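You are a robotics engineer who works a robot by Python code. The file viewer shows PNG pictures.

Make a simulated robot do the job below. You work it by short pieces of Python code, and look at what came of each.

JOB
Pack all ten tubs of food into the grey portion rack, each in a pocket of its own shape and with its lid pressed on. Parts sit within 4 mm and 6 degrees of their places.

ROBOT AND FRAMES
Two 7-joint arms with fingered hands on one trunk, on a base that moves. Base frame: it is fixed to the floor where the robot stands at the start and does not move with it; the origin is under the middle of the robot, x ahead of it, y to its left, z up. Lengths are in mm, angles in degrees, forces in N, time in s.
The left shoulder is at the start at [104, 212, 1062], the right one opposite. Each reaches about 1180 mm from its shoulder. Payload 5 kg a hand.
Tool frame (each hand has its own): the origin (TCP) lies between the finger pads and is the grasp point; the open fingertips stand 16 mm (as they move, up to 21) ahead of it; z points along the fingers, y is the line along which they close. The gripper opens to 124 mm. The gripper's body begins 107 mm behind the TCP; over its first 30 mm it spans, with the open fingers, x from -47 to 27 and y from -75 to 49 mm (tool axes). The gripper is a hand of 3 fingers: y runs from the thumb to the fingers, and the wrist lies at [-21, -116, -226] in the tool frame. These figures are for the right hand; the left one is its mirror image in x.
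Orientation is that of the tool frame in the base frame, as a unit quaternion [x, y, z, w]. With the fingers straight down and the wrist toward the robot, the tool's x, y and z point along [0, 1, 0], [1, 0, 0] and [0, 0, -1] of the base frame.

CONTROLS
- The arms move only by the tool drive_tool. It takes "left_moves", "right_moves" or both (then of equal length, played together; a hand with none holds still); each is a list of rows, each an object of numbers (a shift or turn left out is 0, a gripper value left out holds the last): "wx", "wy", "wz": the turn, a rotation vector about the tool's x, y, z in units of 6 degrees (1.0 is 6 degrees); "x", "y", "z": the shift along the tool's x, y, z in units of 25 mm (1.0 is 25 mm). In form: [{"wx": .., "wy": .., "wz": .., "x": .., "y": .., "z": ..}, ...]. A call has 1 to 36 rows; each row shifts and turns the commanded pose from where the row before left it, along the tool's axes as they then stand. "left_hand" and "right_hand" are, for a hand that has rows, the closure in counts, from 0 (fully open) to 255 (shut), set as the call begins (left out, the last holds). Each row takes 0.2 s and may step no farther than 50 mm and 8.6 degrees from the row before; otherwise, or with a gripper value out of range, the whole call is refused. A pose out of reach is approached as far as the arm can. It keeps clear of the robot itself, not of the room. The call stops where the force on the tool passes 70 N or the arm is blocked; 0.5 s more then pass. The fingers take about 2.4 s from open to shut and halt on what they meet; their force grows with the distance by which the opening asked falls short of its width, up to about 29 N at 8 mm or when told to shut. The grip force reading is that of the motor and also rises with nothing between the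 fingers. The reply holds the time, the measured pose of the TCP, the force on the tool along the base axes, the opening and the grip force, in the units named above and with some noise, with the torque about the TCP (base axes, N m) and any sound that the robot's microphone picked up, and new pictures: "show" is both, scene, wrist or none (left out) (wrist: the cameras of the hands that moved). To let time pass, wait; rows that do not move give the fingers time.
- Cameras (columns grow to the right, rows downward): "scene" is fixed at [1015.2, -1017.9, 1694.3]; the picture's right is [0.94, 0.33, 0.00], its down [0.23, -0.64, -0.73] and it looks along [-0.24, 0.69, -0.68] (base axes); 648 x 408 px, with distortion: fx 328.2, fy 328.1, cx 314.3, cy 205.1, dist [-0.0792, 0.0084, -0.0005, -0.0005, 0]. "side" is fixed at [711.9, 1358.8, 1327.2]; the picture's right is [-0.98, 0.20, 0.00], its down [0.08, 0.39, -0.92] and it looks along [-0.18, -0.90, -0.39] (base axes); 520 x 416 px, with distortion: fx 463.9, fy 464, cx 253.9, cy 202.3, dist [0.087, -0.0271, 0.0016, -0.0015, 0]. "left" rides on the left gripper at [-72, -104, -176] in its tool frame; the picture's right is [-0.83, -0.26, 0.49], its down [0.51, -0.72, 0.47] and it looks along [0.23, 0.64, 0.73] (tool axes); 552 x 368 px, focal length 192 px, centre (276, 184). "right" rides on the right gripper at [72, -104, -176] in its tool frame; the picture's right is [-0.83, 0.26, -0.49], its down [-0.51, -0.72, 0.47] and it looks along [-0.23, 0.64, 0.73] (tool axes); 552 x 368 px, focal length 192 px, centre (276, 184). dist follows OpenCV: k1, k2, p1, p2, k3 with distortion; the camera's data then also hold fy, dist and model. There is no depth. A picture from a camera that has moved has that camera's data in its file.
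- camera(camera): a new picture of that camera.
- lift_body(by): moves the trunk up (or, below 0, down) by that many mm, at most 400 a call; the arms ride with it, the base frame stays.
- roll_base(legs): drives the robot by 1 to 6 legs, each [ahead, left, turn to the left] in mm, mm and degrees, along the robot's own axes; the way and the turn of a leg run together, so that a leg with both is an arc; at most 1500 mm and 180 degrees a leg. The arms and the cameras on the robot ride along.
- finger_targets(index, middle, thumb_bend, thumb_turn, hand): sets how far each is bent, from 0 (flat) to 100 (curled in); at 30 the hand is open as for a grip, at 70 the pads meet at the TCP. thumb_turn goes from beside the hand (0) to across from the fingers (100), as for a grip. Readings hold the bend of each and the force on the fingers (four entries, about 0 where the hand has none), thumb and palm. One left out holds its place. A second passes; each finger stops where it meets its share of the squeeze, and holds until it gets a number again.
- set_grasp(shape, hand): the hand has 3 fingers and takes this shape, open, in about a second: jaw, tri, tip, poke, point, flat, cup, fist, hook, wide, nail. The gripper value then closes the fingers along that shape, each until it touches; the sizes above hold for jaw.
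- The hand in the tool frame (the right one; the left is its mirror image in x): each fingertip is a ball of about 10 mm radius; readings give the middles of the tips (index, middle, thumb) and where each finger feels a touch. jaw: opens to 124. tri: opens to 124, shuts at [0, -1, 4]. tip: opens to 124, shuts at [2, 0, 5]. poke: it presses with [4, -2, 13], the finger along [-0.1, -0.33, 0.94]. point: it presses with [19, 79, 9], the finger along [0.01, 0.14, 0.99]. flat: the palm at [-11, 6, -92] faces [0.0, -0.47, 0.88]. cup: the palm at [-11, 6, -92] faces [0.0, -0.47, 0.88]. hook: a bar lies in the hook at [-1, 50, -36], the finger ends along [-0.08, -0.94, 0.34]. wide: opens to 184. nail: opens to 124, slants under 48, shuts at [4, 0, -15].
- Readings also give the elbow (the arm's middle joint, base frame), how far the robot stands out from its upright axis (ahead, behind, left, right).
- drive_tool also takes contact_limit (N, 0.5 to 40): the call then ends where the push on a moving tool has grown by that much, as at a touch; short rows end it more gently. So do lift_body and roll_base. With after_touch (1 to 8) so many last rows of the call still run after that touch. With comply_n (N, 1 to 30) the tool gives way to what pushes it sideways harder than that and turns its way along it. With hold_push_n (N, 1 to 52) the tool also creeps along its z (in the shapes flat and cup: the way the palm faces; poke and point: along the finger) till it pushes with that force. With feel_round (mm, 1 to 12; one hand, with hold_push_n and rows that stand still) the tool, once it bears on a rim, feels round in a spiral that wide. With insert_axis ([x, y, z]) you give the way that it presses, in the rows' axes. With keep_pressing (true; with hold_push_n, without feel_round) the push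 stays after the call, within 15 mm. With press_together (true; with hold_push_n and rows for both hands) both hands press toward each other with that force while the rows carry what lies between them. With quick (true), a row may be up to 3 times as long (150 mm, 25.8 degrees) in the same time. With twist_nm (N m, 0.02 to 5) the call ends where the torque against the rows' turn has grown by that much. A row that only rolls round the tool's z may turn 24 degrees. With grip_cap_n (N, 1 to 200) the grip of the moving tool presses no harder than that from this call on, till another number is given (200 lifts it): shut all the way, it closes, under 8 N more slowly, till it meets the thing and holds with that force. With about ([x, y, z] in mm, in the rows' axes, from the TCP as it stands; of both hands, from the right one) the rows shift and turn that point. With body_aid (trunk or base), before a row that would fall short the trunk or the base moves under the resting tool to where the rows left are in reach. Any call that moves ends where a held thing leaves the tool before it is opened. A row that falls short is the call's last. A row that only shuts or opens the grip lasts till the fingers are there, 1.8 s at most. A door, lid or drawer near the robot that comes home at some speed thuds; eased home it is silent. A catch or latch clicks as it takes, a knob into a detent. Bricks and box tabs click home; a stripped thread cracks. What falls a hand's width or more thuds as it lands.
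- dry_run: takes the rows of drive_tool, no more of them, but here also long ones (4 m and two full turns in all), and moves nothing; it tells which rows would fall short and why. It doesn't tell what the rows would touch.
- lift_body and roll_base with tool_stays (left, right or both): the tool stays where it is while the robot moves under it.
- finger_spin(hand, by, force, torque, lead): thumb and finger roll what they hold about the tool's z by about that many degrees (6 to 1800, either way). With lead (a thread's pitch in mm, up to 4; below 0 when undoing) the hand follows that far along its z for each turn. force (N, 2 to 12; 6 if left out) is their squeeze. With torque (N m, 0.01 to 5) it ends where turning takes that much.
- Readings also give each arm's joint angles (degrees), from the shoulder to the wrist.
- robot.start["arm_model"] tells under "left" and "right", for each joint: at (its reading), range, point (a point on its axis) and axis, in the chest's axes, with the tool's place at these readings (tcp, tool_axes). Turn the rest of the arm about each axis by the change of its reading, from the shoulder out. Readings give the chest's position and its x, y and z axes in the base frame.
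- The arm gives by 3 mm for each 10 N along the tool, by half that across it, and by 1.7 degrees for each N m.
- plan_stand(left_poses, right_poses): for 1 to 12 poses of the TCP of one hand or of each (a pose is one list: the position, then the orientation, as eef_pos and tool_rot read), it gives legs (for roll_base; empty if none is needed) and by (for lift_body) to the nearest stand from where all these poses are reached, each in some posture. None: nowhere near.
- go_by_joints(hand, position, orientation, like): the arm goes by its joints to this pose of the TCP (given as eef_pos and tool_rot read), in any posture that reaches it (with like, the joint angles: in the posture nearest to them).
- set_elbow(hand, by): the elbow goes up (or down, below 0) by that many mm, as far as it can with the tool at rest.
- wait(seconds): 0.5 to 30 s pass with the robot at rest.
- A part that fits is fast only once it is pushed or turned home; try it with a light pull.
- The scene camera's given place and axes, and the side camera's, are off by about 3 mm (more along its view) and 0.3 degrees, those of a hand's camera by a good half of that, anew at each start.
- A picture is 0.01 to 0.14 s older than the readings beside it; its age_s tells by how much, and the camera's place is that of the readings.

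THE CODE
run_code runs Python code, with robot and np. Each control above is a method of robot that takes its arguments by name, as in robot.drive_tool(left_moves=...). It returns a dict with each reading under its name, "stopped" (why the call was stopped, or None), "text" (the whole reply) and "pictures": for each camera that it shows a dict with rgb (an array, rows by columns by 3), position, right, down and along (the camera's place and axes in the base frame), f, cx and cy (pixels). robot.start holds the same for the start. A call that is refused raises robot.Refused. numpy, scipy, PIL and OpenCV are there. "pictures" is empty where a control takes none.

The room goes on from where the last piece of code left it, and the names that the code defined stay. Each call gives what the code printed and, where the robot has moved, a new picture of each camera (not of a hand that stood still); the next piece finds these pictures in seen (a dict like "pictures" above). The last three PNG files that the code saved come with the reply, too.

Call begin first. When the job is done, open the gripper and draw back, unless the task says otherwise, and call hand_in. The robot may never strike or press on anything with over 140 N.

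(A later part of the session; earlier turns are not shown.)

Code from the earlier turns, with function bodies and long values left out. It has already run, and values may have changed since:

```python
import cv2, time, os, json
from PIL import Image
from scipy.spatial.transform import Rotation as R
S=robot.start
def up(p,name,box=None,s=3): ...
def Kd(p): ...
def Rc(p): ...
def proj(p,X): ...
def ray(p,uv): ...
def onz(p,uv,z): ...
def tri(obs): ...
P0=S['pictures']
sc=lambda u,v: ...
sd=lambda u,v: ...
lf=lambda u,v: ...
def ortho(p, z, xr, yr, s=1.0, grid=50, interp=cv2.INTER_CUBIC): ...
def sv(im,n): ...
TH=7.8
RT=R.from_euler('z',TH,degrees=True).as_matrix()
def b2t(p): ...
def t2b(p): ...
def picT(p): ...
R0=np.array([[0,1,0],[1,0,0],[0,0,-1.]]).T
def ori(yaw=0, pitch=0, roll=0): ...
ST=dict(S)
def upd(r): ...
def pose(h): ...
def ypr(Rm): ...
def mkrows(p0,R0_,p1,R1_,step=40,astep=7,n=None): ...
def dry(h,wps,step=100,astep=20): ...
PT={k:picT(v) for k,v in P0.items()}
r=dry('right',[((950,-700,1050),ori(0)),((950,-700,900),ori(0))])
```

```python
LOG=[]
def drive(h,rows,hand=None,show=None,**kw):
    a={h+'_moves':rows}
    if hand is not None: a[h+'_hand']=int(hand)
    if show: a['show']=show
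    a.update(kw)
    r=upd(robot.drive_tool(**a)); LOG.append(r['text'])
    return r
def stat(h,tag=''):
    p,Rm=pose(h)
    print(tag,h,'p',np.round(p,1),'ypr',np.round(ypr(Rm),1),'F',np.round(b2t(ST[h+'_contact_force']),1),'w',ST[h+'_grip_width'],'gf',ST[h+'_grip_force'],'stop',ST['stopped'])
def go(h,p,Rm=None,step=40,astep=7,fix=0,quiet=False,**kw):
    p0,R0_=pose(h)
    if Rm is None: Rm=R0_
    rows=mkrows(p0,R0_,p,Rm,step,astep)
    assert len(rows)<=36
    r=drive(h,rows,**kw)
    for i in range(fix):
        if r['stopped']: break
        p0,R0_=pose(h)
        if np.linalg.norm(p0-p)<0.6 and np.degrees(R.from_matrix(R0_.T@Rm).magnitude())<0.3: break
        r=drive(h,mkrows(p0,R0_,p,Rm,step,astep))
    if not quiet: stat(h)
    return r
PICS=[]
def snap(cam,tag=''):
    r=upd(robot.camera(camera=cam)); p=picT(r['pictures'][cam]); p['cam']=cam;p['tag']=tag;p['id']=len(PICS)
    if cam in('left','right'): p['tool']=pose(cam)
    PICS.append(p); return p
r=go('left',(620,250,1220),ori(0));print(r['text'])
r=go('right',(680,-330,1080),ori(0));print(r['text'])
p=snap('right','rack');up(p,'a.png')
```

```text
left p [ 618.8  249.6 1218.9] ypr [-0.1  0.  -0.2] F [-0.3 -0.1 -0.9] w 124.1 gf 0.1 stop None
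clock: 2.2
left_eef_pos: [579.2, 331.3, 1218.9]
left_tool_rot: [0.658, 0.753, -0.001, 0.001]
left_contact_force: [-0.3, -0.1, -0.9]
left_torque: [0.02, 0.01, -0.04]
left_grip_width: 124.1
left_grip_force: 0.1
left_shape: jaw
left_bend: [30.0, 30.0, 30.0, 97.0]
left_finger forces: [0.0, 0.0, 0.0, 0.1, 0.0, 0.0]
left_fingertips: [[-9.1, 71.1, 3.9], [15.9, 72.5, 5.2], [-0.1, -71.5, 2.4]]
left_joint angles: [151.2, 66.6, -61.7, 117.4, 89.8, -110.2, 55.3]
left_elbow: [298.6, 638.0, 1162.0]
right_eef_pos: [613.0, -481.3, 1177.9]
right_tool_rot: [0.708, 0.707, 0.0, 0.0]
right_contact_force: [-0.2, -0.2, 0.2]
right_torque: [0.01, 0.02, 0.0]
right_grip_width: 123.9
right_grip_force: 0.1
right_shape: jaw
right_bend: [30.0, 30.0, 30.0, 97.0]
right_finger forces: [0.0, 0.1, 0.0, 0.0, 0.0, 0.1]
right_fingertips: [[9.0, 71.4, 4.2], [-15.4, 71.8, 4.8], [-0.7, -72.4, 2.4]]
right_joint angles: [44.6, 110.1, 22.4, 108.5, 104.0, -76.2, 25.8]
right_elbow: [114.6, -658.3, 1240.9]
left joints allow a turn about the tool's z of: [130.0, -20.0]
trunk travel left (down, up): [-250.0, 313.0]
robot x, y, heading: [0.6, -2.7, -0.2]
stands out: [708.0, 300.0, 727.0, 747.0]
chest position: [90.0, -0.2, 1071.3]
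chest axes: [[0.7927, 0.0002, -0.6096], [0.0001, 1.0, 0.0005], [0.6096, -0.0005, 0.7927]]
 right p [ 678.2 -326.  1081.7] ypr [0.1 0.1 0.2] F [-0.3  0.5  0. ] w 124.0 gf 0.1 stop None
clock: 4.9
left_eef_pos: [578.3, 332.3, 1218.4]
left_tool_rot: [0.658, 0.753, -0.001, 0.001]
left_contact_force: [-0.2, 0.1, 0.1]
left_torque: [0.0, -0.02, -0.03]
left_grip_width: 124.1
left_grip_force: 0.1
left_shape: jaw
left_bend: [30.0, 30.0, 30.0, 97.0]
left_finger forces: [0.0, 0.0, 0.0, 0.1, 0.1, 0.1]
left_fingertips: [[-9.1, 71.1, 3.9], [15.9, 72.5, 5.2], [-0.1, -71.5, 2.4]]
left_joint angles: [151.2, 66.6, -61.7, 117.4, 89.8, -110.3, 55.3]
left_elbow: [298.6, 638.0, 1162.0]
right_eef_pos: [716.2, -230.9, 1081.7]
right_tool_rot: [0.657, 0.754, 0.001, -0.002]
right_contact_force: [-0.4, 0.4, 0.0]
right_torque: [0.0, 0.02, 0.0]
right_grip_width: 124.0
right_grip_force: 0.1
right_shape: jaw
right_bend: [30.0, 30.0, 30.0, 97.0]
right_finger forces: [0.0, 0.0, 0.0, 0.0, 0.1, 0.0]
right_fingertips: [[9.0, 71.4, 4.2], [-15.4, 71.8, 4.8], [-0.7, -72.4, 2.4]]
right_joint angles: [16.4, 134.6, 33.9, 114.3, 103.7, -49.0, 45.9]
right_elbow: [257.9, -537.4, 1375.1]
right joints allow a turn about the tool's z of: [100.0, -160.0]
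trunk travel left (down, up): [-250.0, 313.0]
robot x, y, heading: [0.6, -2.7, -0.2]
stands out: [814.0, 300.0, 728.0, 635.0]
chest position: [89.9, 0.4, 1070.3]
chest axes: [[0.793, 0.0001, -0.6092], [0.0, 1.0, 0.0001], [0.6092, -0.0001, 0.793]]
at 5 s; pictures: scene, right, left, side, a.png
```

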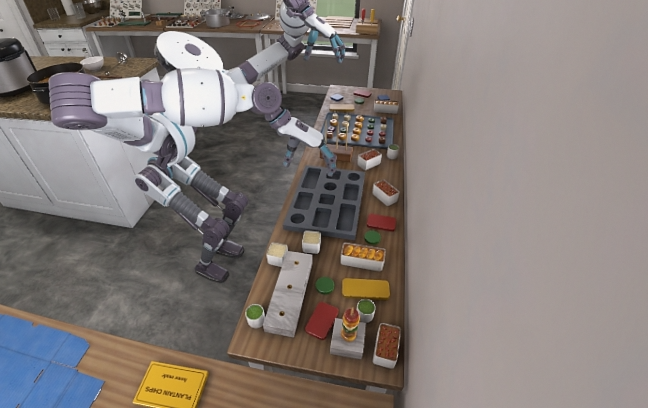

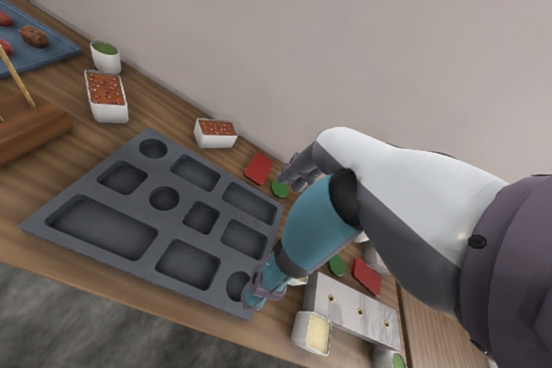

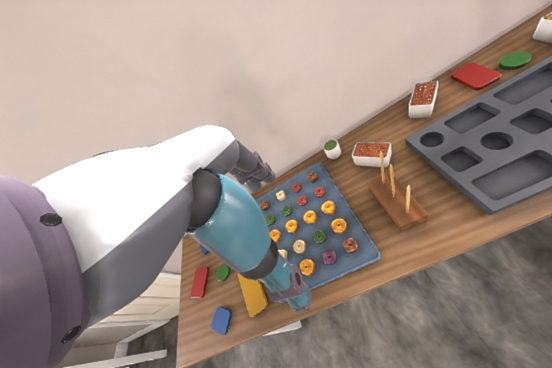

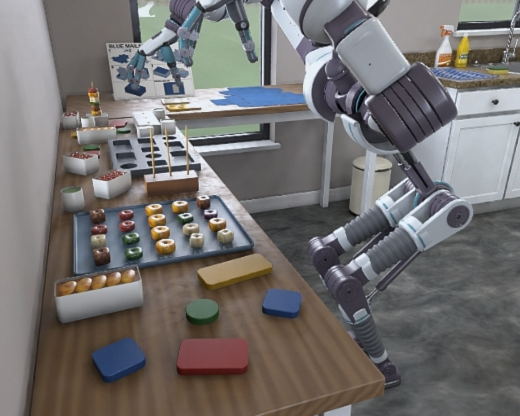

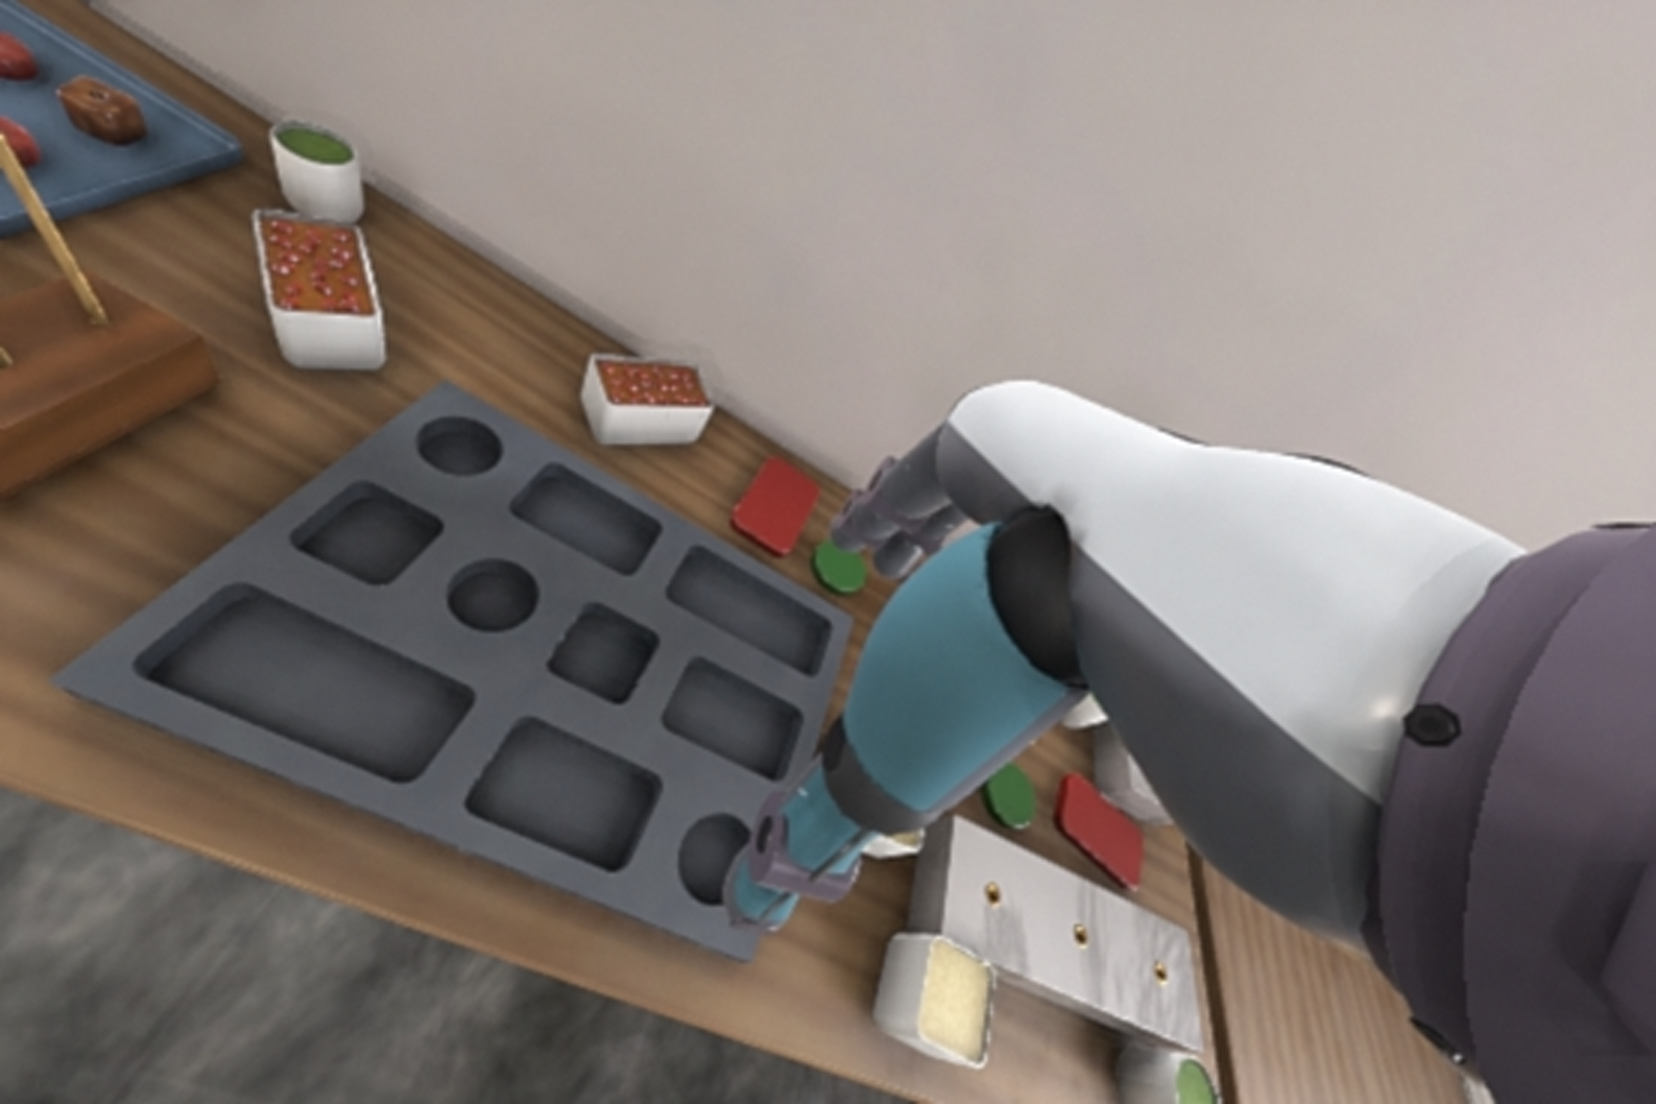

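```python
pl=snap('left','skewers'); ps=snap('side','start'); pc=snap('scene','start')
up(pl,'b.png',(300,100,480,260),8)
for (q,o) in [((680,-330,1000),ori(0)),((640,-400,1000),ori(0)),((730,-380,1000),ori(30)),((780,-330,1020),ori(60)),((800,-260,1050),ori(85))]:
    r=go('right',q,o,fix=1); p=snap('right','rack'); print(ST['right_joint angles'],b2t(ST['right_elbow']))
up(p,'a.png')
```

```text
right p [ 679.  -330.1 1001.3] ypr [ 0.1 -0.   0.2] F [-0.2 -0.3  0.3] w 124.0 gf 0.1 stop None
[12.6, 134.4, 29.6, 118.7, 93.7, -42.6, 53.7] [ 203.9  -573.18 1360.8 ]
 right p [ 639.1 -398.8 1001.2] ypr [ 0.1 -0.2 -0.2] F [0.4 0.2 0.6] w 124.0 gf 0.0 stop None
[19.4, 124.6, 23.5, 121.1, 92.9, -45.9, 45.6] [ 139.52 -622.39 1321.5 ]
 right p [ 729.2 -378.3  999. ] ypr [29.7  0.1  0.1] F [-0.1  0.2  0.3] w 124.0 gf 0.0 stop None
[-1.9, 126.0, 41.7, 102.6, 118.7, -44.5, -4.6] [ 232.29 -620.87 1275.4 ]
 right p [ 779.8 -329.3 1019.7] ypr [59.8  0.5  0. ] F [-0.6  0.3  0. ] w 124.0 gf 0.1 stop None
[-17.8, 133.2, 58.8, 85.5, 137.4, -59.3, -43.0] [ 325.37 -589.01 1247.6 ]
 right p [ 798.6 -260.7 1050.1] ypr [84.7 -0.   0.3] F [-0.3  0.5 -0.2] w 124.0 gf 0.0 stop None
[-27.9, 142.3, 74.2, 73.0, 140.7, -76.9, -61.2] [ 400.51 -536.42 1222.6 ]
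at 16 s; pictures: scene, right, side, b.png, a.png
```

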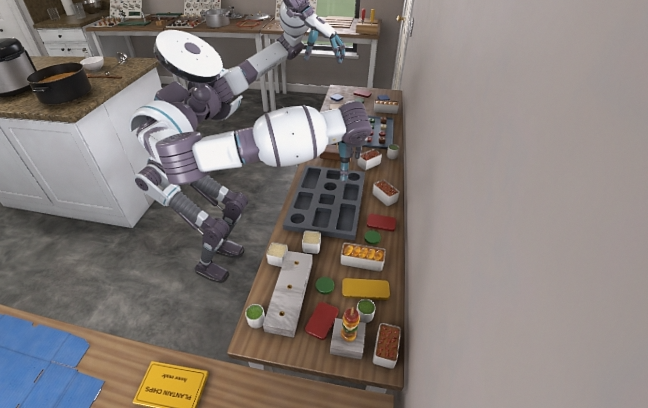

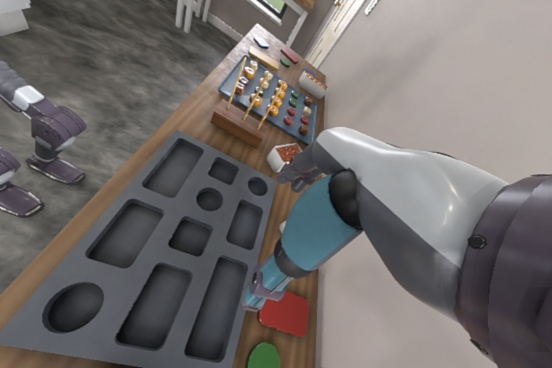

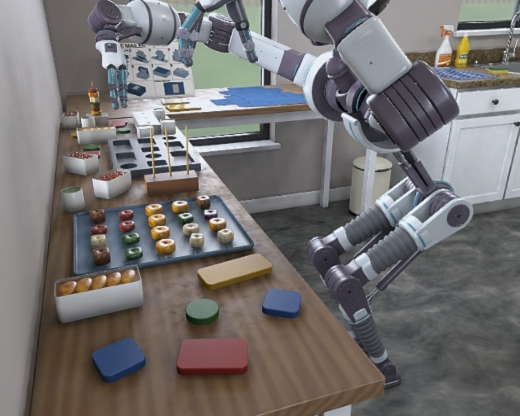

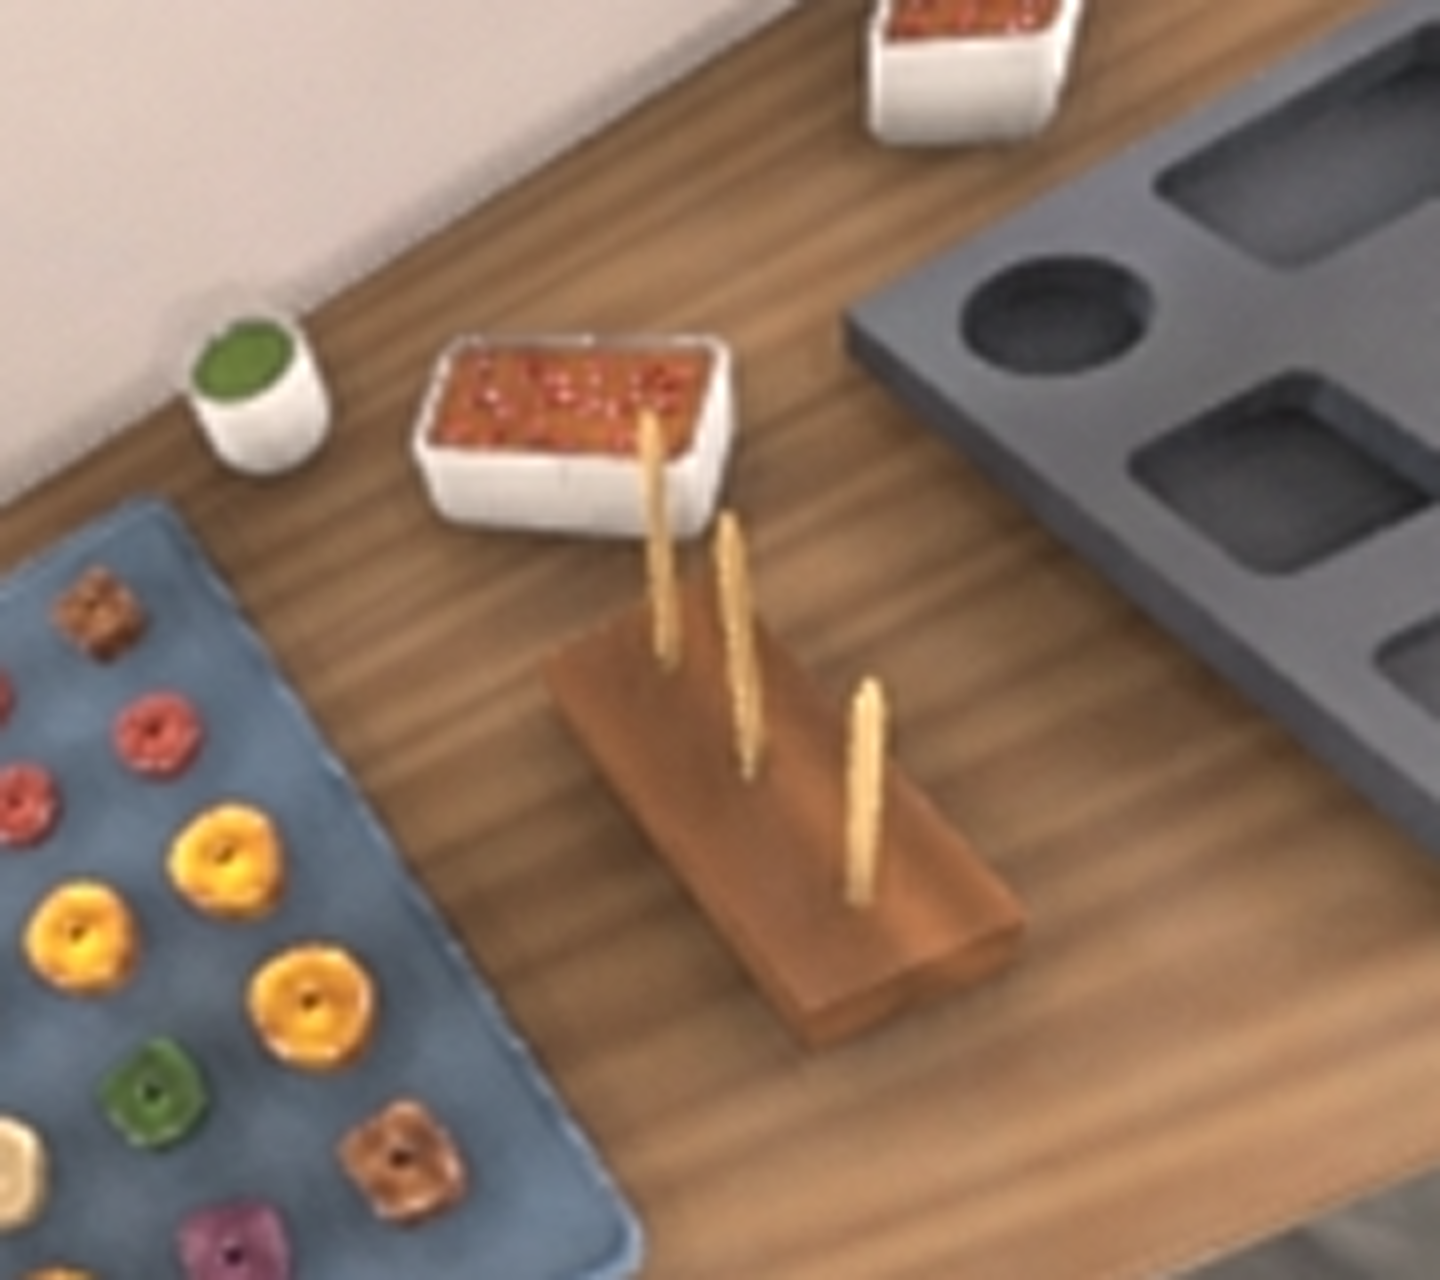

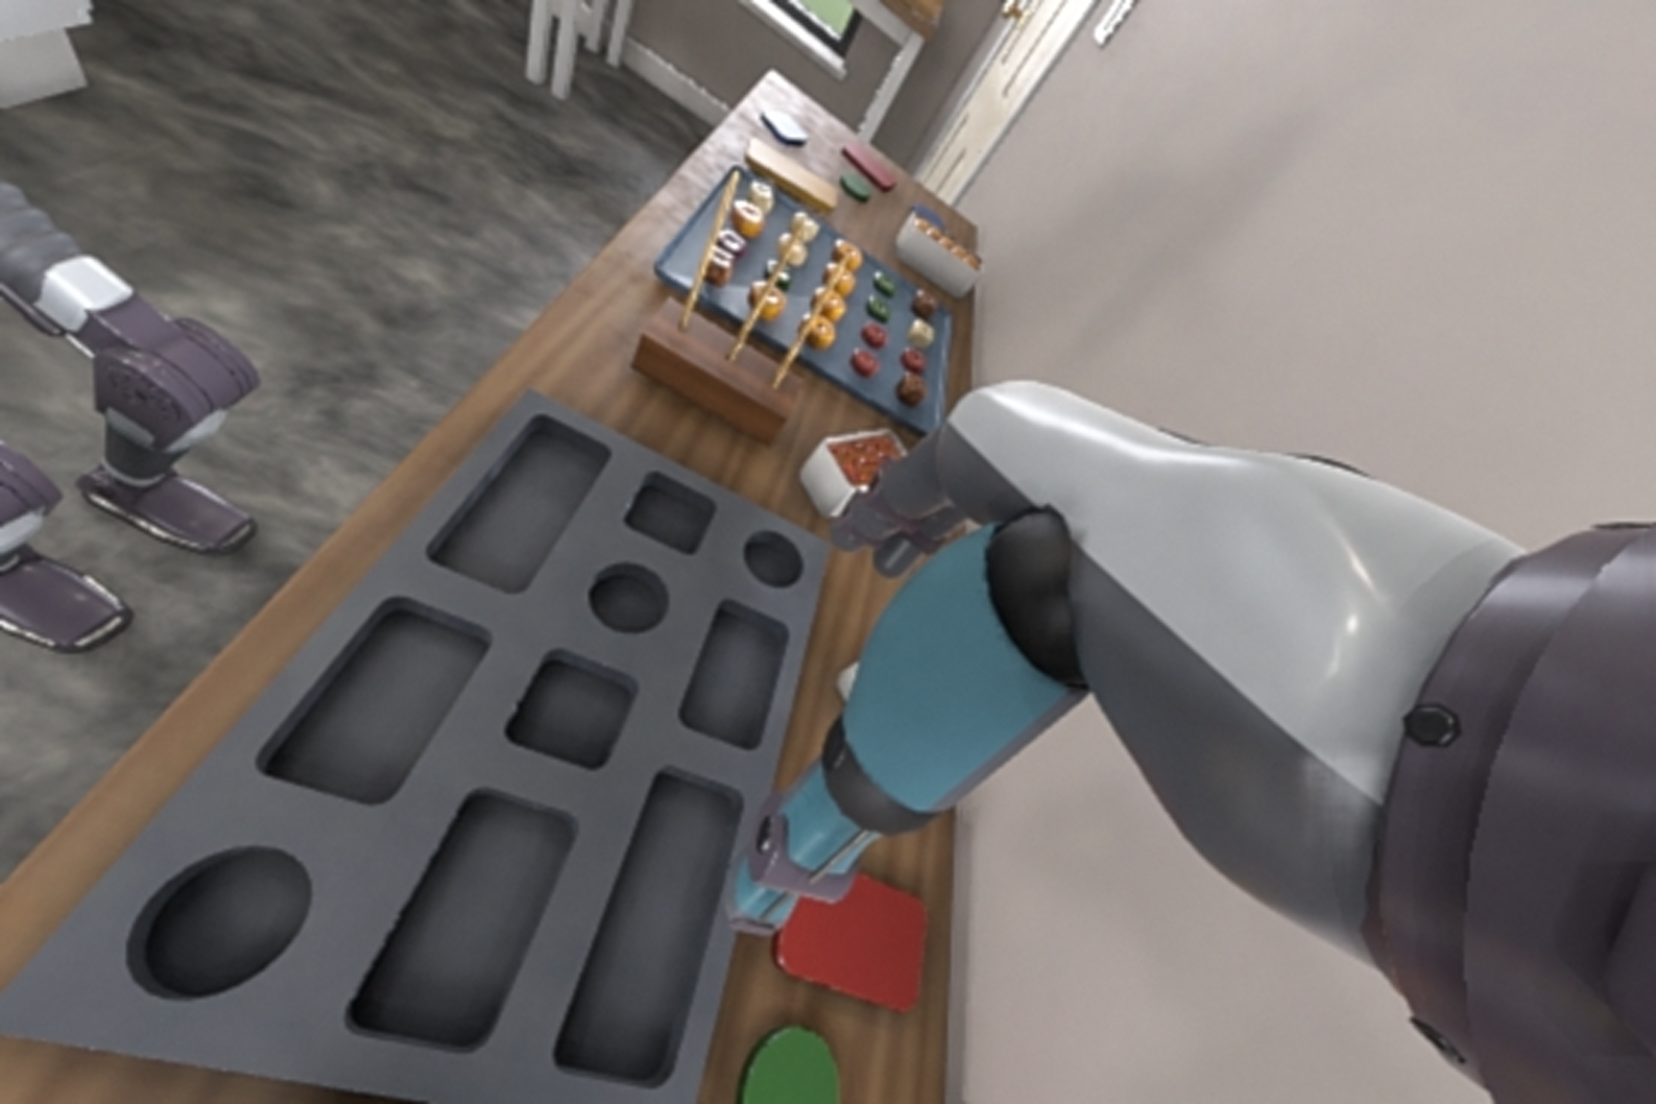

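```python
def tile(ims,nc):
    h=max(i.shape[0] for i in ims);w=max(i.shape[1] for i in ims)
    ims=[np.pad(i,((0,h-i.shape[0]+4),(0,w-i.shape[1]+4),(0,0))) for i in ims]
    while len(ims)%nc: ims.append(np.zeros_like(ims[0]))
    return np.vstack([np.hstack(ims[i:i+nc]) for i in range(0,len(ims),nc)])
RP=[p for p in PICS if p['tag']=='rack']
sv(tile([ortho(p,886,(590,880),(-430,-40),2.0) for p in RP],2),'a.png')
lc=lambda u,v:np.array([300+(u+.5)/8-.5,100+(v+.5)/8-.5])
for a,b in [((650,412),(524,186)),((728,512),(585,186)),((870,678),(665,183))]:
    print(tri([(pl,lc(*a)),(PT['side'],sd(*b))]))
print('sample skewer',tri([(PT['scene'],sc(663,1188)),(PT['side'],sd(290,8))]))
```

```text
(array([ 754.97,   57.23, 1036.69]), [array([0.3, 0.8]), array([-0.6, -0.4])])
(array([ 718.3 ,   60.89, 1035.36]), [array([0.5, 1.5]), array([-1. , -0.6])])
(array([ 666.76,   63.27, 1033.42]), [array([0.5, 1.4]), array([-0.9, -0.4])])
sample skewer (array([ 872.4 , -759.81, 1030.01]), [array([-1.3, -0.2]), array([-0.8,  0. ])])
at 16 s; pictures: a.png
```

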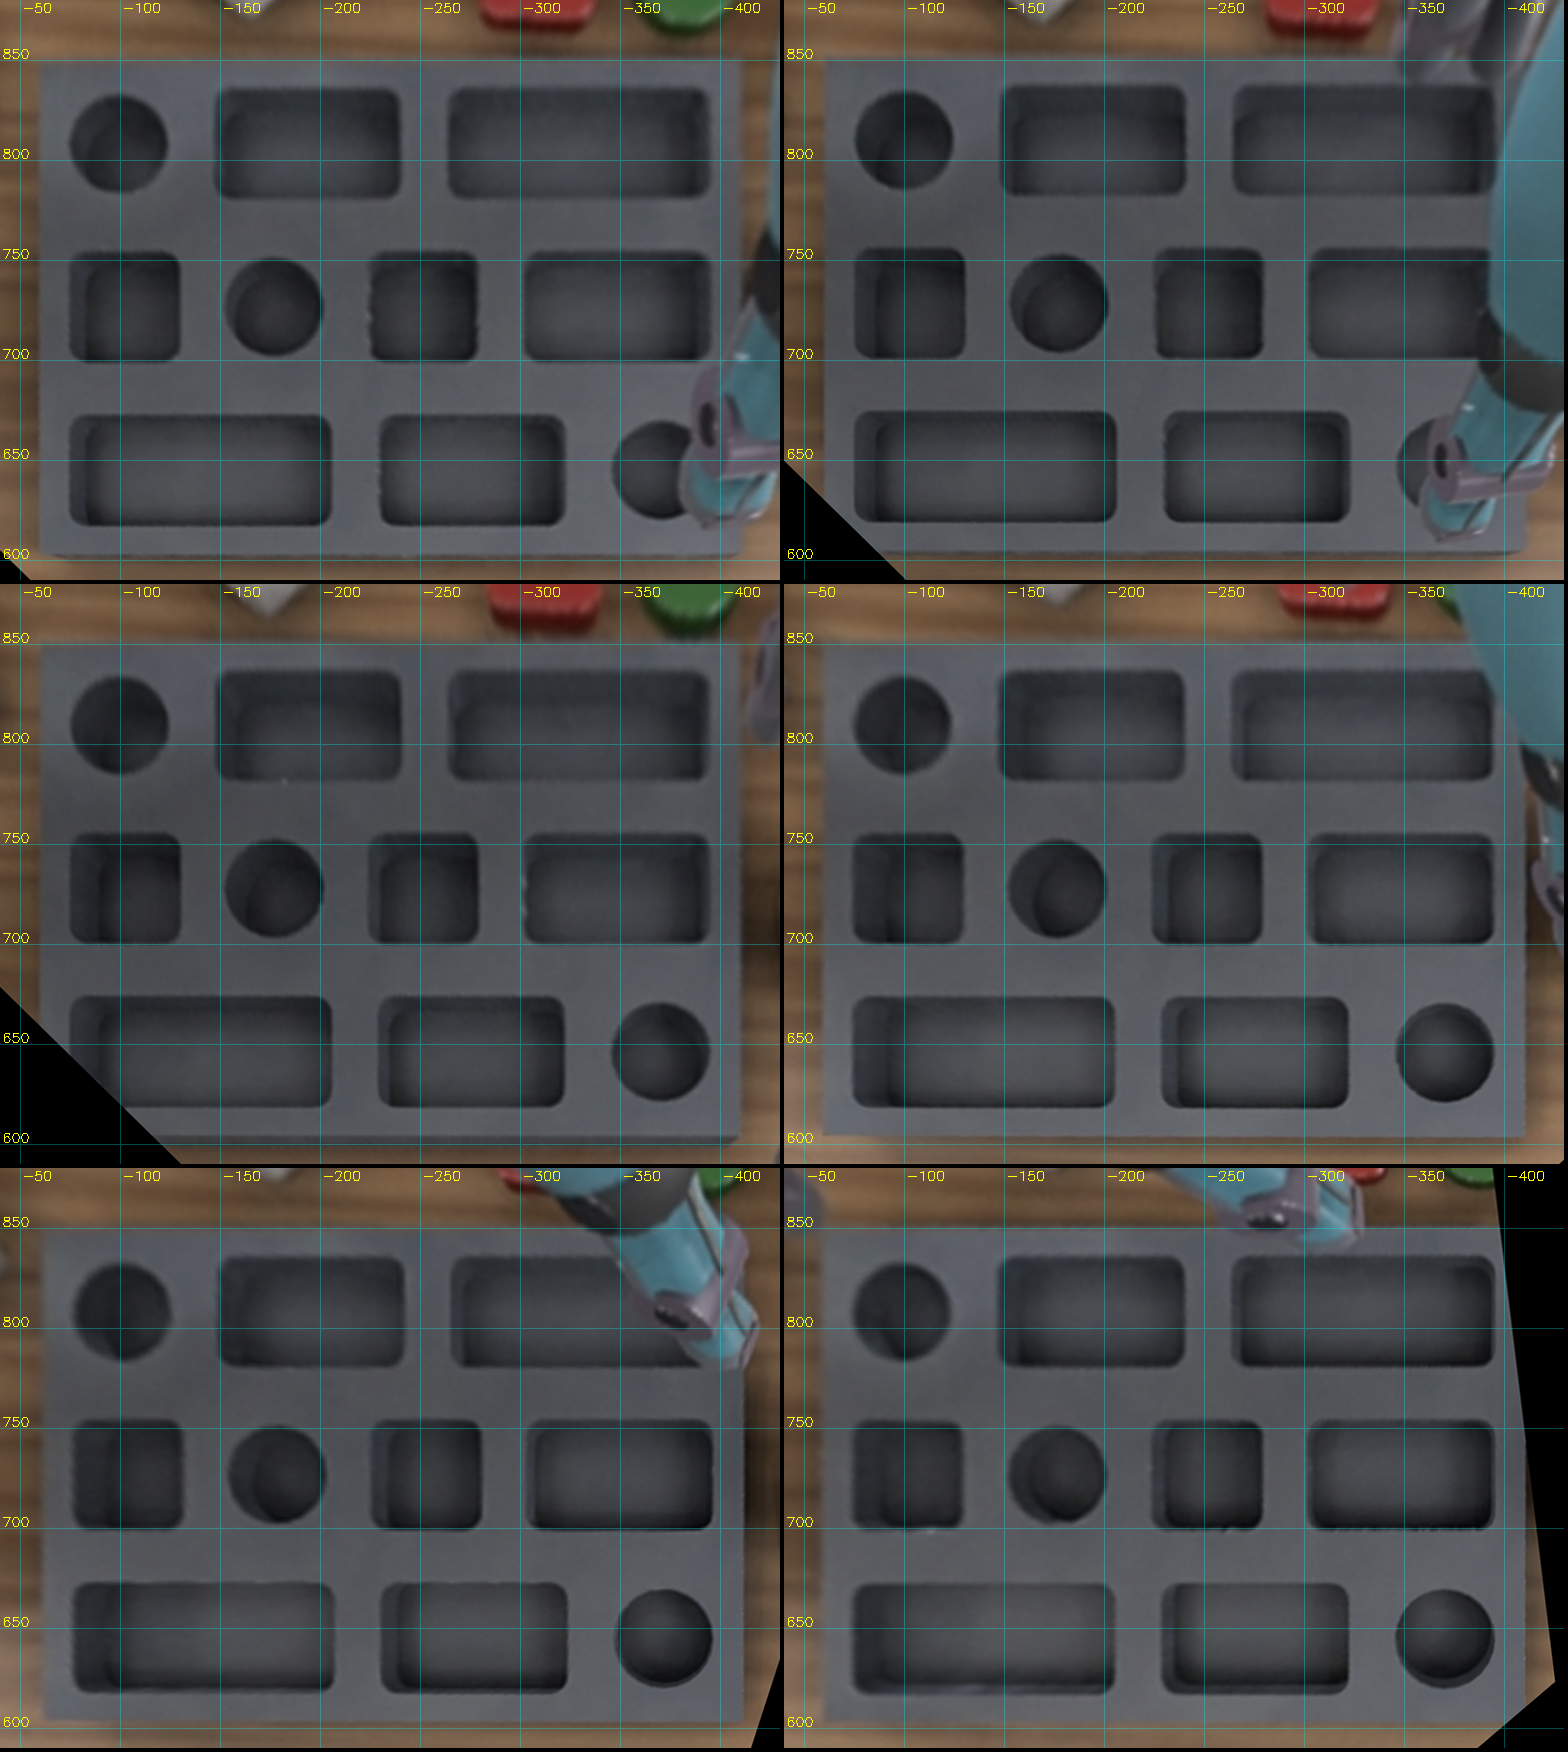

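```python
for (q,o) in [((760,-330,1070),ori(40)),((700,-330,1080),ori(-30)),((640,-300,1060),ori(-55)),((640,-350,1060),ori(-20,-15)),((700,-400,1060),ori(10,0,15)),((700,-450,1070),ori(0))]:
    r=go('right',q,o,fix=1); upd(robot.wait(seconds=0.5)); p=snap('right','rack'); print(ST['right_joint angles'],b2t(ST['right_elbow']))
up(p,'a.png')
```

```text
right p [ 759.9 -328.5 1067.5] ypr [39.9  0.5 -0.2] F [ 0.2 -0.3  0.6] w 124.0 gf 0.0 stop None
[-11.0, 129.9, 58.9, 93.7, 123.0, -55.6, -13.2] [ 282.47 -603.82 1267.5 ]
 right p [ 699.6 -330.3 1080.1] ypr [-29.8   0.2  -0.4] F [ 0.2 -0.5  0.3] w 124.0 gf 0.1 stop None
[7.0, 137.3, 44.9, 112.2, 91.1, -70.0, 80.8] [ 241.08 -555.96 1366.4 ]
 right p [ 640.6 -299.7 1059.7] ypr [-55.1  -0.    0.1] F [ 0.2 -0.1  0.7] w 124.0 gf 0.2 stop None
[2.2, 138.8, 53.7, 118.8, 91.6, -90.3, 111.6] [ 271.71 -544.51 1358.2 ]
 right p [ 639.4 -347.8 1058.8] ypr [-19.8 -14.6  -0.1] F [-0.2  0.4 -0.3] w 124.0 gf 0.0 stop None
[5.5, 120.4, 51.1, 130.8, 67.5, -72.5, 83.2] [ 178.88 -637.17 1275.7 ]
 right p [ 699.9 -399.5 1059.1] ypr [10.1 -0.2 15.2] F [-0.9  0.9  0.2] w 124.0 gf 0.1 stop None
[-5.5, 115.7, 56.0, 103.2, 112.6, -55.5, 20.6] [ 190.7  -664.33 1218.7 ]
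 right p [ 700.4 -449.8 1069.8] ypr [-0.1  0.1  0.1] F [ 0.7 -0.3 -0.1] w 124.0 gf 0.0 stop None
[1.2, 117.8, 51.4, 105.8, 95.7, -62.4, 32.5] [ 183.82 -650.47 1244.9 ]
at 33 s; pictures: scene, right, side, a.png
```

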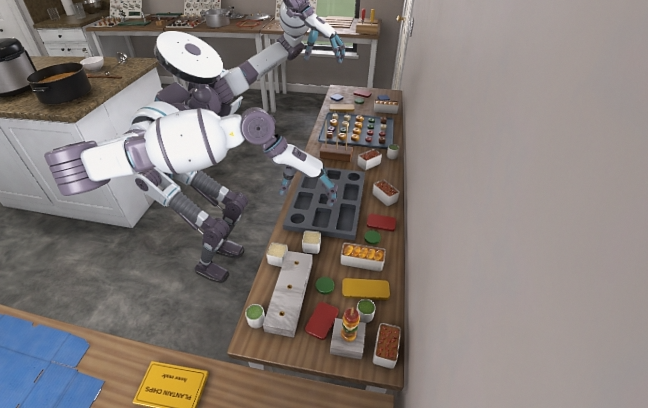

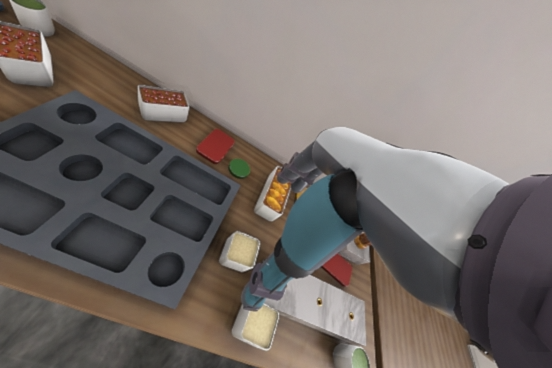

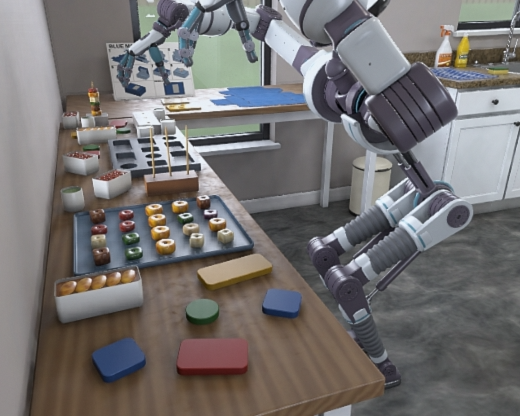

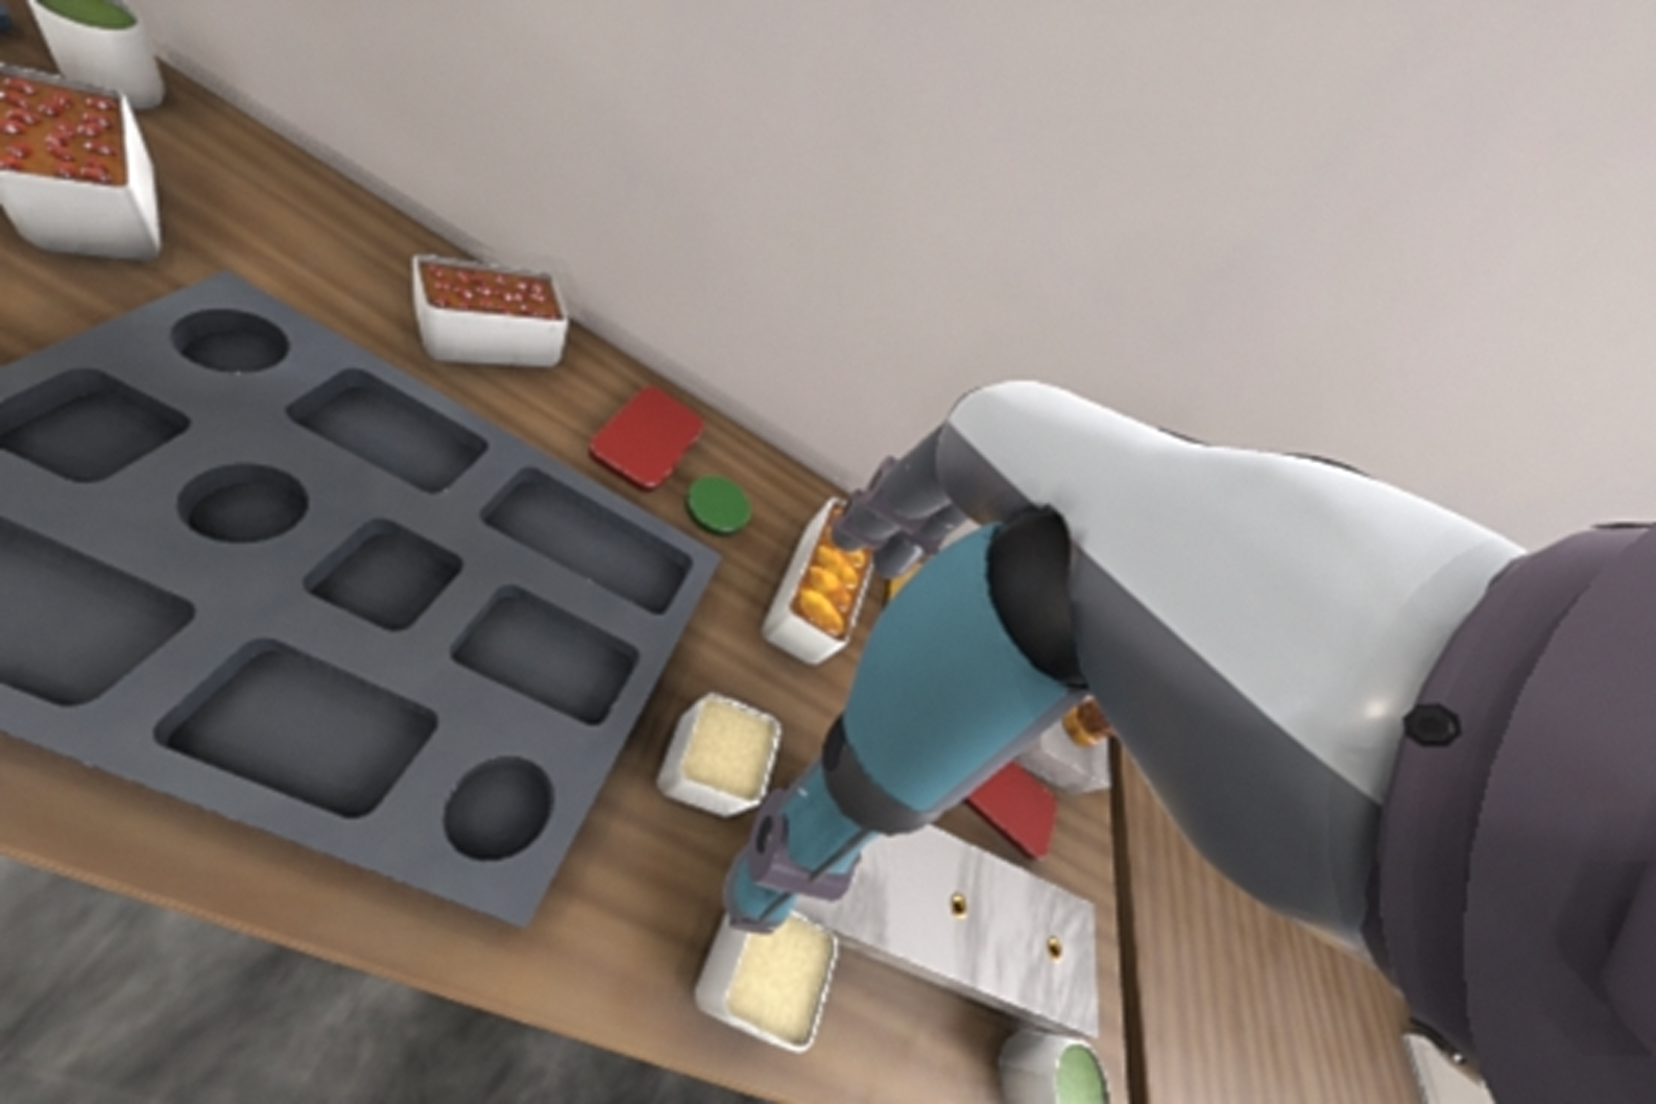

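```python
from scipy.optimize import least_squares
from scipy.ndimage import map_coordinates, gaussian_filter
def rrect(a,b,r,ds=4.0):
    # outline of rounded rect, size a (along local x) by b, returns pts, normals
    pts=[];ns=[]
    ha,hb=a/2-r,b/2-r
    cs=[(ha,hb),(-ha,hb),(-ha,-hb),(ha,-hb)]
    na=max(2,int(np.ceil(r*np.pi/2/ds)))
    for i,c in enumerate(cs):
        for t in (np.arange(na)+.5)/na:
            an=(i+t)*np.pi/2; n=np.array([np.cos(an),np.sin(an)]); pts.append(c+r*n);ns.append(n)
        c2=np.array(cs[(i+1)%4]);c=np.array(c);L=np.linalg.norm(c2-c);an=(i+1)*np.pi/2;n=np.array([np.cos(an),np.sin(an)])
        m=int(round(L/ds))
        for t in (np.arange(m)+.5)/max(m,1): pts.append(c+(c2-c)*t+r*n);ns.append(n)
    return np.array(pts),np.array(ns)
def rot2(d): a=np.radians(d);return np.array([[np.cos(a),-np.sin(a)],[np.sin(a),np.cos(a)]])
HM=np.zeros((368,552),np.uint8)
cv2.fillPoly(HM,[(np.array([(1656,505),(1520,530),(1350,445),(1170,415),(1030,365),(940,400),(875,450),(820,520),(830,565),(865,590),(830,700),(805,760),(750,790),(712,880),(725,940),(790,945),(870,900),(880,850),(940,830),(1085,710),(1190,870),(1350,960),(1440,1104),(1656,1104)])/3).astype(np.int32)],1)
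HM=cv2.dilate(HM,np.ones((5,5),np.uint8))
def hmask(p): return p.get('mask', HM if p['cam']=='right' else HM[:,::-1] if p['cam']=='left' else np.zeros(p['rgb'].shape[:2],np.uint8))
CAL={'right':np.zeros(6),'left':np.zeros(6),'scene':np.zeros(6),'side':np.zeros(6)}
def adj(p,c=None,d=None):
    # apply mount correction c (cam frame: t mm, rot deg) and extra per-picture d
    c=CAL[p['cam']] if c is None else c
    d=p.get('d',np.zeros(6)) if d is None else d
    c=c+d
    M=Rc(p);q=dict(p);q['position']=p['position']+M.T@c[:3]
    M2=(M.T@R.from_rotvec(np.radians(c[3:])).as_matrix()).T
    q['right'],q['down'],q['along']=M2
    q['cx']=p['cx']-0.5;q['cy']=p['cy']-0.5
    return q
def edges(F,mask,uv,nn,rng=3.0,thr=2.0,sign=1):
    # along normals nn find max of sign*dF/dn
    ts=np.arange(-rng-0.75,rng+0.76,0.25)
    tt=np.c_[-nn[:,1],nn[:,0]]
    prof=0
    for o in(-0.7,0,0.7):
        Q=uv[:,None,:]+ts[None,:,None]*nn[:,None,:]+o*tt[:,None,:]
        prof=prof+map_coordinates(F,[Q[...,1],Q[...,0]],order=1,mode='nearest')/3
    g=(prof[:,6:]-prof[:,:-6])/1.5; tg=ts[3:-3]
    g=np.abs(g) if sign==0 else sign*g
    k=np.argmax(g,1);ok=(k>0)&(k<len(tg)-1);k=np.clip(k,1,len(tg)-2);i=np.arange(len(k))
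    a,b,c=g[i,k-1],g[i,k],g[i,k+1];den=a-2*b+c
    t=tg[k]+np.where(den<-1e-9,0.5*(a-c)/np.minimum(den,-1e-9),0)*0.25
    H,W=F.shape
    ins=(uv[:,0]>4)&(uv[:,0]<W-5)&(uv[:,1]>4)&(uv[:,1]<H-5)
    ui=np.clip(uv.round().astype(int),0,[W-1,H-1])
    ok&=ins&(b>thr)&(mask[ui[:,1],ui[:,0]]==0)
    return uv+t[:,None]*nn,ok,b
POCK={'r1':(809,-99.5,'r'),'m1':(809,-194.5,'m'),'l1':(809,-329.5,'l'),'s1':(727.5,-102.5,'s'),'r2':(727.5,-177,'r'),'s2':(727.5,-252,'s'),'m2':(727.5,-348.5,'m'),'l2':(645.5,-140.5,'l'),'m3':(645.5,-276.5,'m'),'r3':(645.5,-370.5,'r')}
PD={'r':(49,49,24.5),'s':(55,55,8),'m':(55,93,8),'l':(55,131,8)}
PK=list(POCK)
base_pts=[];base_n=[];base_i=[];base_k=[]
for i,k in enumerate(PK):
    a,b=rrect(*PD[POCK[k][2]],3.0);base_pts.append(a);base_n.append(b);base_i+=[i]*len(a)
base_pts=np.vstack(base_pts);base_n=np.vstack(base_n);base_i=np.array(base_i)
def rackpts(x):
    # x: 10*2 centres, yaw, z, 4 size offsets
    C=x[:20].reshape(10,2);ki=np.array(['rsml'.index(POCK[k][2]) for k in PK])
    pts=(base_pts+base_n*x[22:26][ki[base_i]][:,None])@rot2(x[20]).T+C[base_i]
    return np.c_[pts,np.full(len(pts),x[21])],np.c_[base_n@rot2(x[20]).T,np.zeros(len(pts))]
def imnorm(q,X,N):
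    T=np.c_[-N[:,1],N[:,0],np.zeros(len(N))]
    uv=proj(q,X);t=proj(q,X+T*.5)-uv;n=np.c_[t[:,1],-t[:,0]];n/=np.linalg.norm(n,axis=1)[:,None]
    s=np.sign(np.sum(n*(proj(q,X+N*.5)-uv),1));return uv,n*s[:,None]
def gray(p): return gaussian_filter(p['rgb'].astype(float).mean(2),0.5)
xr=np.r_[np.array([POCK[k][:2] for k in PK],float).ravel(),0,886,0,0,0,0]
def calib(pics,cam,xr,fitrack=True,sd=(0.6,0.08)):
    n=len(pics);x=np.r_[xr,CAL[cam],np.zeros(6*n)]
    for it,rng in enumerate((2.5,1.5,1.2)):
        X,N=rackpts(x[:26]);obs=[]
        for j,p in enumerate(pics):
            q=adj(p,x[26:32],x[32+6*j:38+6*j]);uv,nn=imnorm(q,X,N);e,ok,b=edges(gray(p),hmask(p),uv,nn,rng,2.5)
            obs.append((ok,e[ok],nn[ok]))
        def res(x):
            X,_=rackpts(x[:26] if fitrack else xr);out=[]
            for j,p in enumerate(pics):
                ok,e,nn=obs[j];q=adj(p,x[26:32],x[32+6*j:38+6*j]);r=np.sum((proj(q,X[ok])-e)*nn,1)/0.5
                out.append(r/np.sqrt(np.sqrt(1+r*r*2)))
            d=x[32:].reshape(n,6)
            return np.r_[np.concatenate(out),(d[:,:3]/sd[0]).ravel(),(d[:,3:]/sd[1]).ravel(),x[26:29]/2,x[29:32]/0.25,(x[:26]-xr)*(1e-3 if fitrack else 10)]
        s=least_squares(res,x,max_nfev=8);x=s.x
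        print('n',[o[0].sum() for o in obs],'rms px',np.sqrt(np.mean(s.fun**2))*0.5)
    return x
RP=[p for p in PICS if p['tag']=='rack']
t0=time.time();x=calib(RP,'right',xr);print(time.time()-t0)
print(x[:20].reshape(10,2),x[20:26]);print('cal',x[26:32]);print(x[32:].reshape(-1,6))
```

```text
n [np.int64(804), np.int64(723), np.int64(817), np.int64(816), np.int64(791), np.int64(808), np.int64(790), np.int64(767), np.int64(795), np.int64(760), np.int64(833), np.int64(753)] rms px 0.1480561033677566
n [np.int64(801), np.int64(720), np.int64(819), np.int64(816), np.int64(784), np.int64(813), np.int64(789), np.int64(767), np.int64(784), np.int64(760), np.int64(830), np.int64(753)] rms px 0.13876033991867864
n [np.int64(801), np.int64(718), np.int64(819), np.int64(816), np.int64(785), np.int64(813), np.int64(789), np.int64(767), np.int64(785), np.int64(758), np.int64(830), np.int64(753)] rms px 0.13769004083039485
9.955801725387573
[[ 811.04  -98.88]
 [ 810.77 -194.39]
 [ 810.44 -331.26]
 [ 728.52 -101.6 ]
 [ 728.34 -177.04]
 [ 728.16 -252.52]
 [ 727.86 -350.21]
 [ 645.93 -139.68]
 [ 645.53 -276.55]
 [ 645.19 -372.16]] [ -0.15 885.4    0.28   0.47   0.56   0.61]
cal [ 0.65  0.66 -2.88  0.14  0.13  0.14]
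[[-0.23 -0.65  0.44  0.03  0.03  0.1 ]
 [-1.06  0.11 -0.11  0.    0.01 -0.  ]
 [ 0.06  0.46 -0.05 -0.04 -0.01 -0.02]
 [-0.15  0.5   0.37 -0.03 -0.02 -0.04]
 [ 0.22 -0.5   0.4   0.05 -0.03 -0.03]
 [-0.32  0.55  0.14 -0.04  0.02 -0.03]
 [ 0.13 -0.18  0.09  0.01 -0.02 -0.05]
 [-0.25 -0.32 -0.88 -0.01 -0.01  0.03]
 [-0.05 -0.45  0.63  0.04  0.01  0.05]
 [ 0.34  0.31 -0.58 -0.   -0.    0.  ]
 [-0.07  0.52 -0.14 -0.05 -0.03 -0.02]
 [ 1.44 -0.3  -0.56  0.05  0.06  0.03]]
at 33 s; pictures: none, as the robot has not moved
```

```python
xr=x[:26].copy();CAL['right']=x[26:32].copy()
for j,p in enumerate(RP): p['d']=x[32+6*j:38+6*j].copy()
PC={k:xr[2*i:2*i+2].copy() for i,k in enumerate(PK)};RZ=xr[21];RYAW=xr[20]
ims=[]
for (q,o) in [((640,-580,1040),ori(0)),((620,-700,1040),ori(0)),((640,-850,1080),ori(0)),((800,-850,1120),ori(10)),((860,-680,1120),ori(10)),((860,-560,1060),ori(25))]:
    d=dry('right',[(q,o)]); 
    if not d['text'].startswith('every'): print(q,d['text']);continue
    r=go('right',q,o,fix=1); p=snap('right','objs'); ims.append(p); print(ST['right_joint angles'],b2t(ST['right_elbow']))
sv(tile([cv2.resize(p['rgb'],None,fx=1.6,fy=1.6,interpolation=cv2.INTER_CUBIC) for p in ims],2),'a.png')
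```

```text
right p [ 639.5 -579.3 1038.2] ypr [ 0.1  0.2 -0.2] F [ 0.4 -0.5 -0.7] w 124.0 gf 0.0 stop None
[6.4, 103.3, 47.5, 104.3, 94.5, -66.9, 17.5] [ 102.01 -690.63 1162.  ]
 right p [ 619.2 -700.4 1040.6] ypr [ 0.2 -0.2 -0.1] F [-0.2 -0.4 -0.6] w 124.0 gf 0.0 stop None
[8.5, 98.8, 46.5, 92.5, 97.9, -69.4, 1.3] [  77.99 -698.75 1133.6 ]
 right p [ 639.1 -847.7 1081. ] ypr [-0.3 -0.3  0.2] F [ 1.2 -0.2  0.3] w 124.0 gf 0.1 stop None
[-0.6, 108.4, 49.4, 62.4, 112.2, -70.5, -21.7] [ 138.51 -682.11 1186.5 ]
(800, -850, 1120) right hand would fall short: row 2 (row 2: the arm is stretched; short by 36.0 mm and 2.0 degrees; no clear posture reaches the last pose from here; it does with the base 71.0 mm ahead and -71.0 to the left; it does with the tool turned by [-14.0, -27.0, 0.0] degrees about the base axes; with body_aid the robot looks for a place from which the rows are in reach)
right fingertips at the last pose, as now bent (base frame): [[972.0, -704.0, 1116.0], [981.0, -727.0, 1115.0], [839.0, -757.0, 1119.0]]
 right p [ 857.9 -680.2 1119.4] ypr [ 9.9 -0.2 -0.1] F [ 0.1 -0.7  0. ] w 124.0 gf 0.0 stop None
[-18.8, 135.0, 56.4, 43.1, 127.4, -67.4, -25.9] [ 337.8  -580.11 1245.  ]
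 right p [ 861.2 -558.4 1060. ] ypr [25.1  0.3 -0. ] F [-0.  -0.1  0.9] w 124.0 gf 0.0 stop None
[-20.0, 132.3, 58.7, 60.5, 128.0, -62.2, -28.4] [ 326.19 -592.65 1229.4 ]
at 44 s; pictures: scene, right, side, a.png
```

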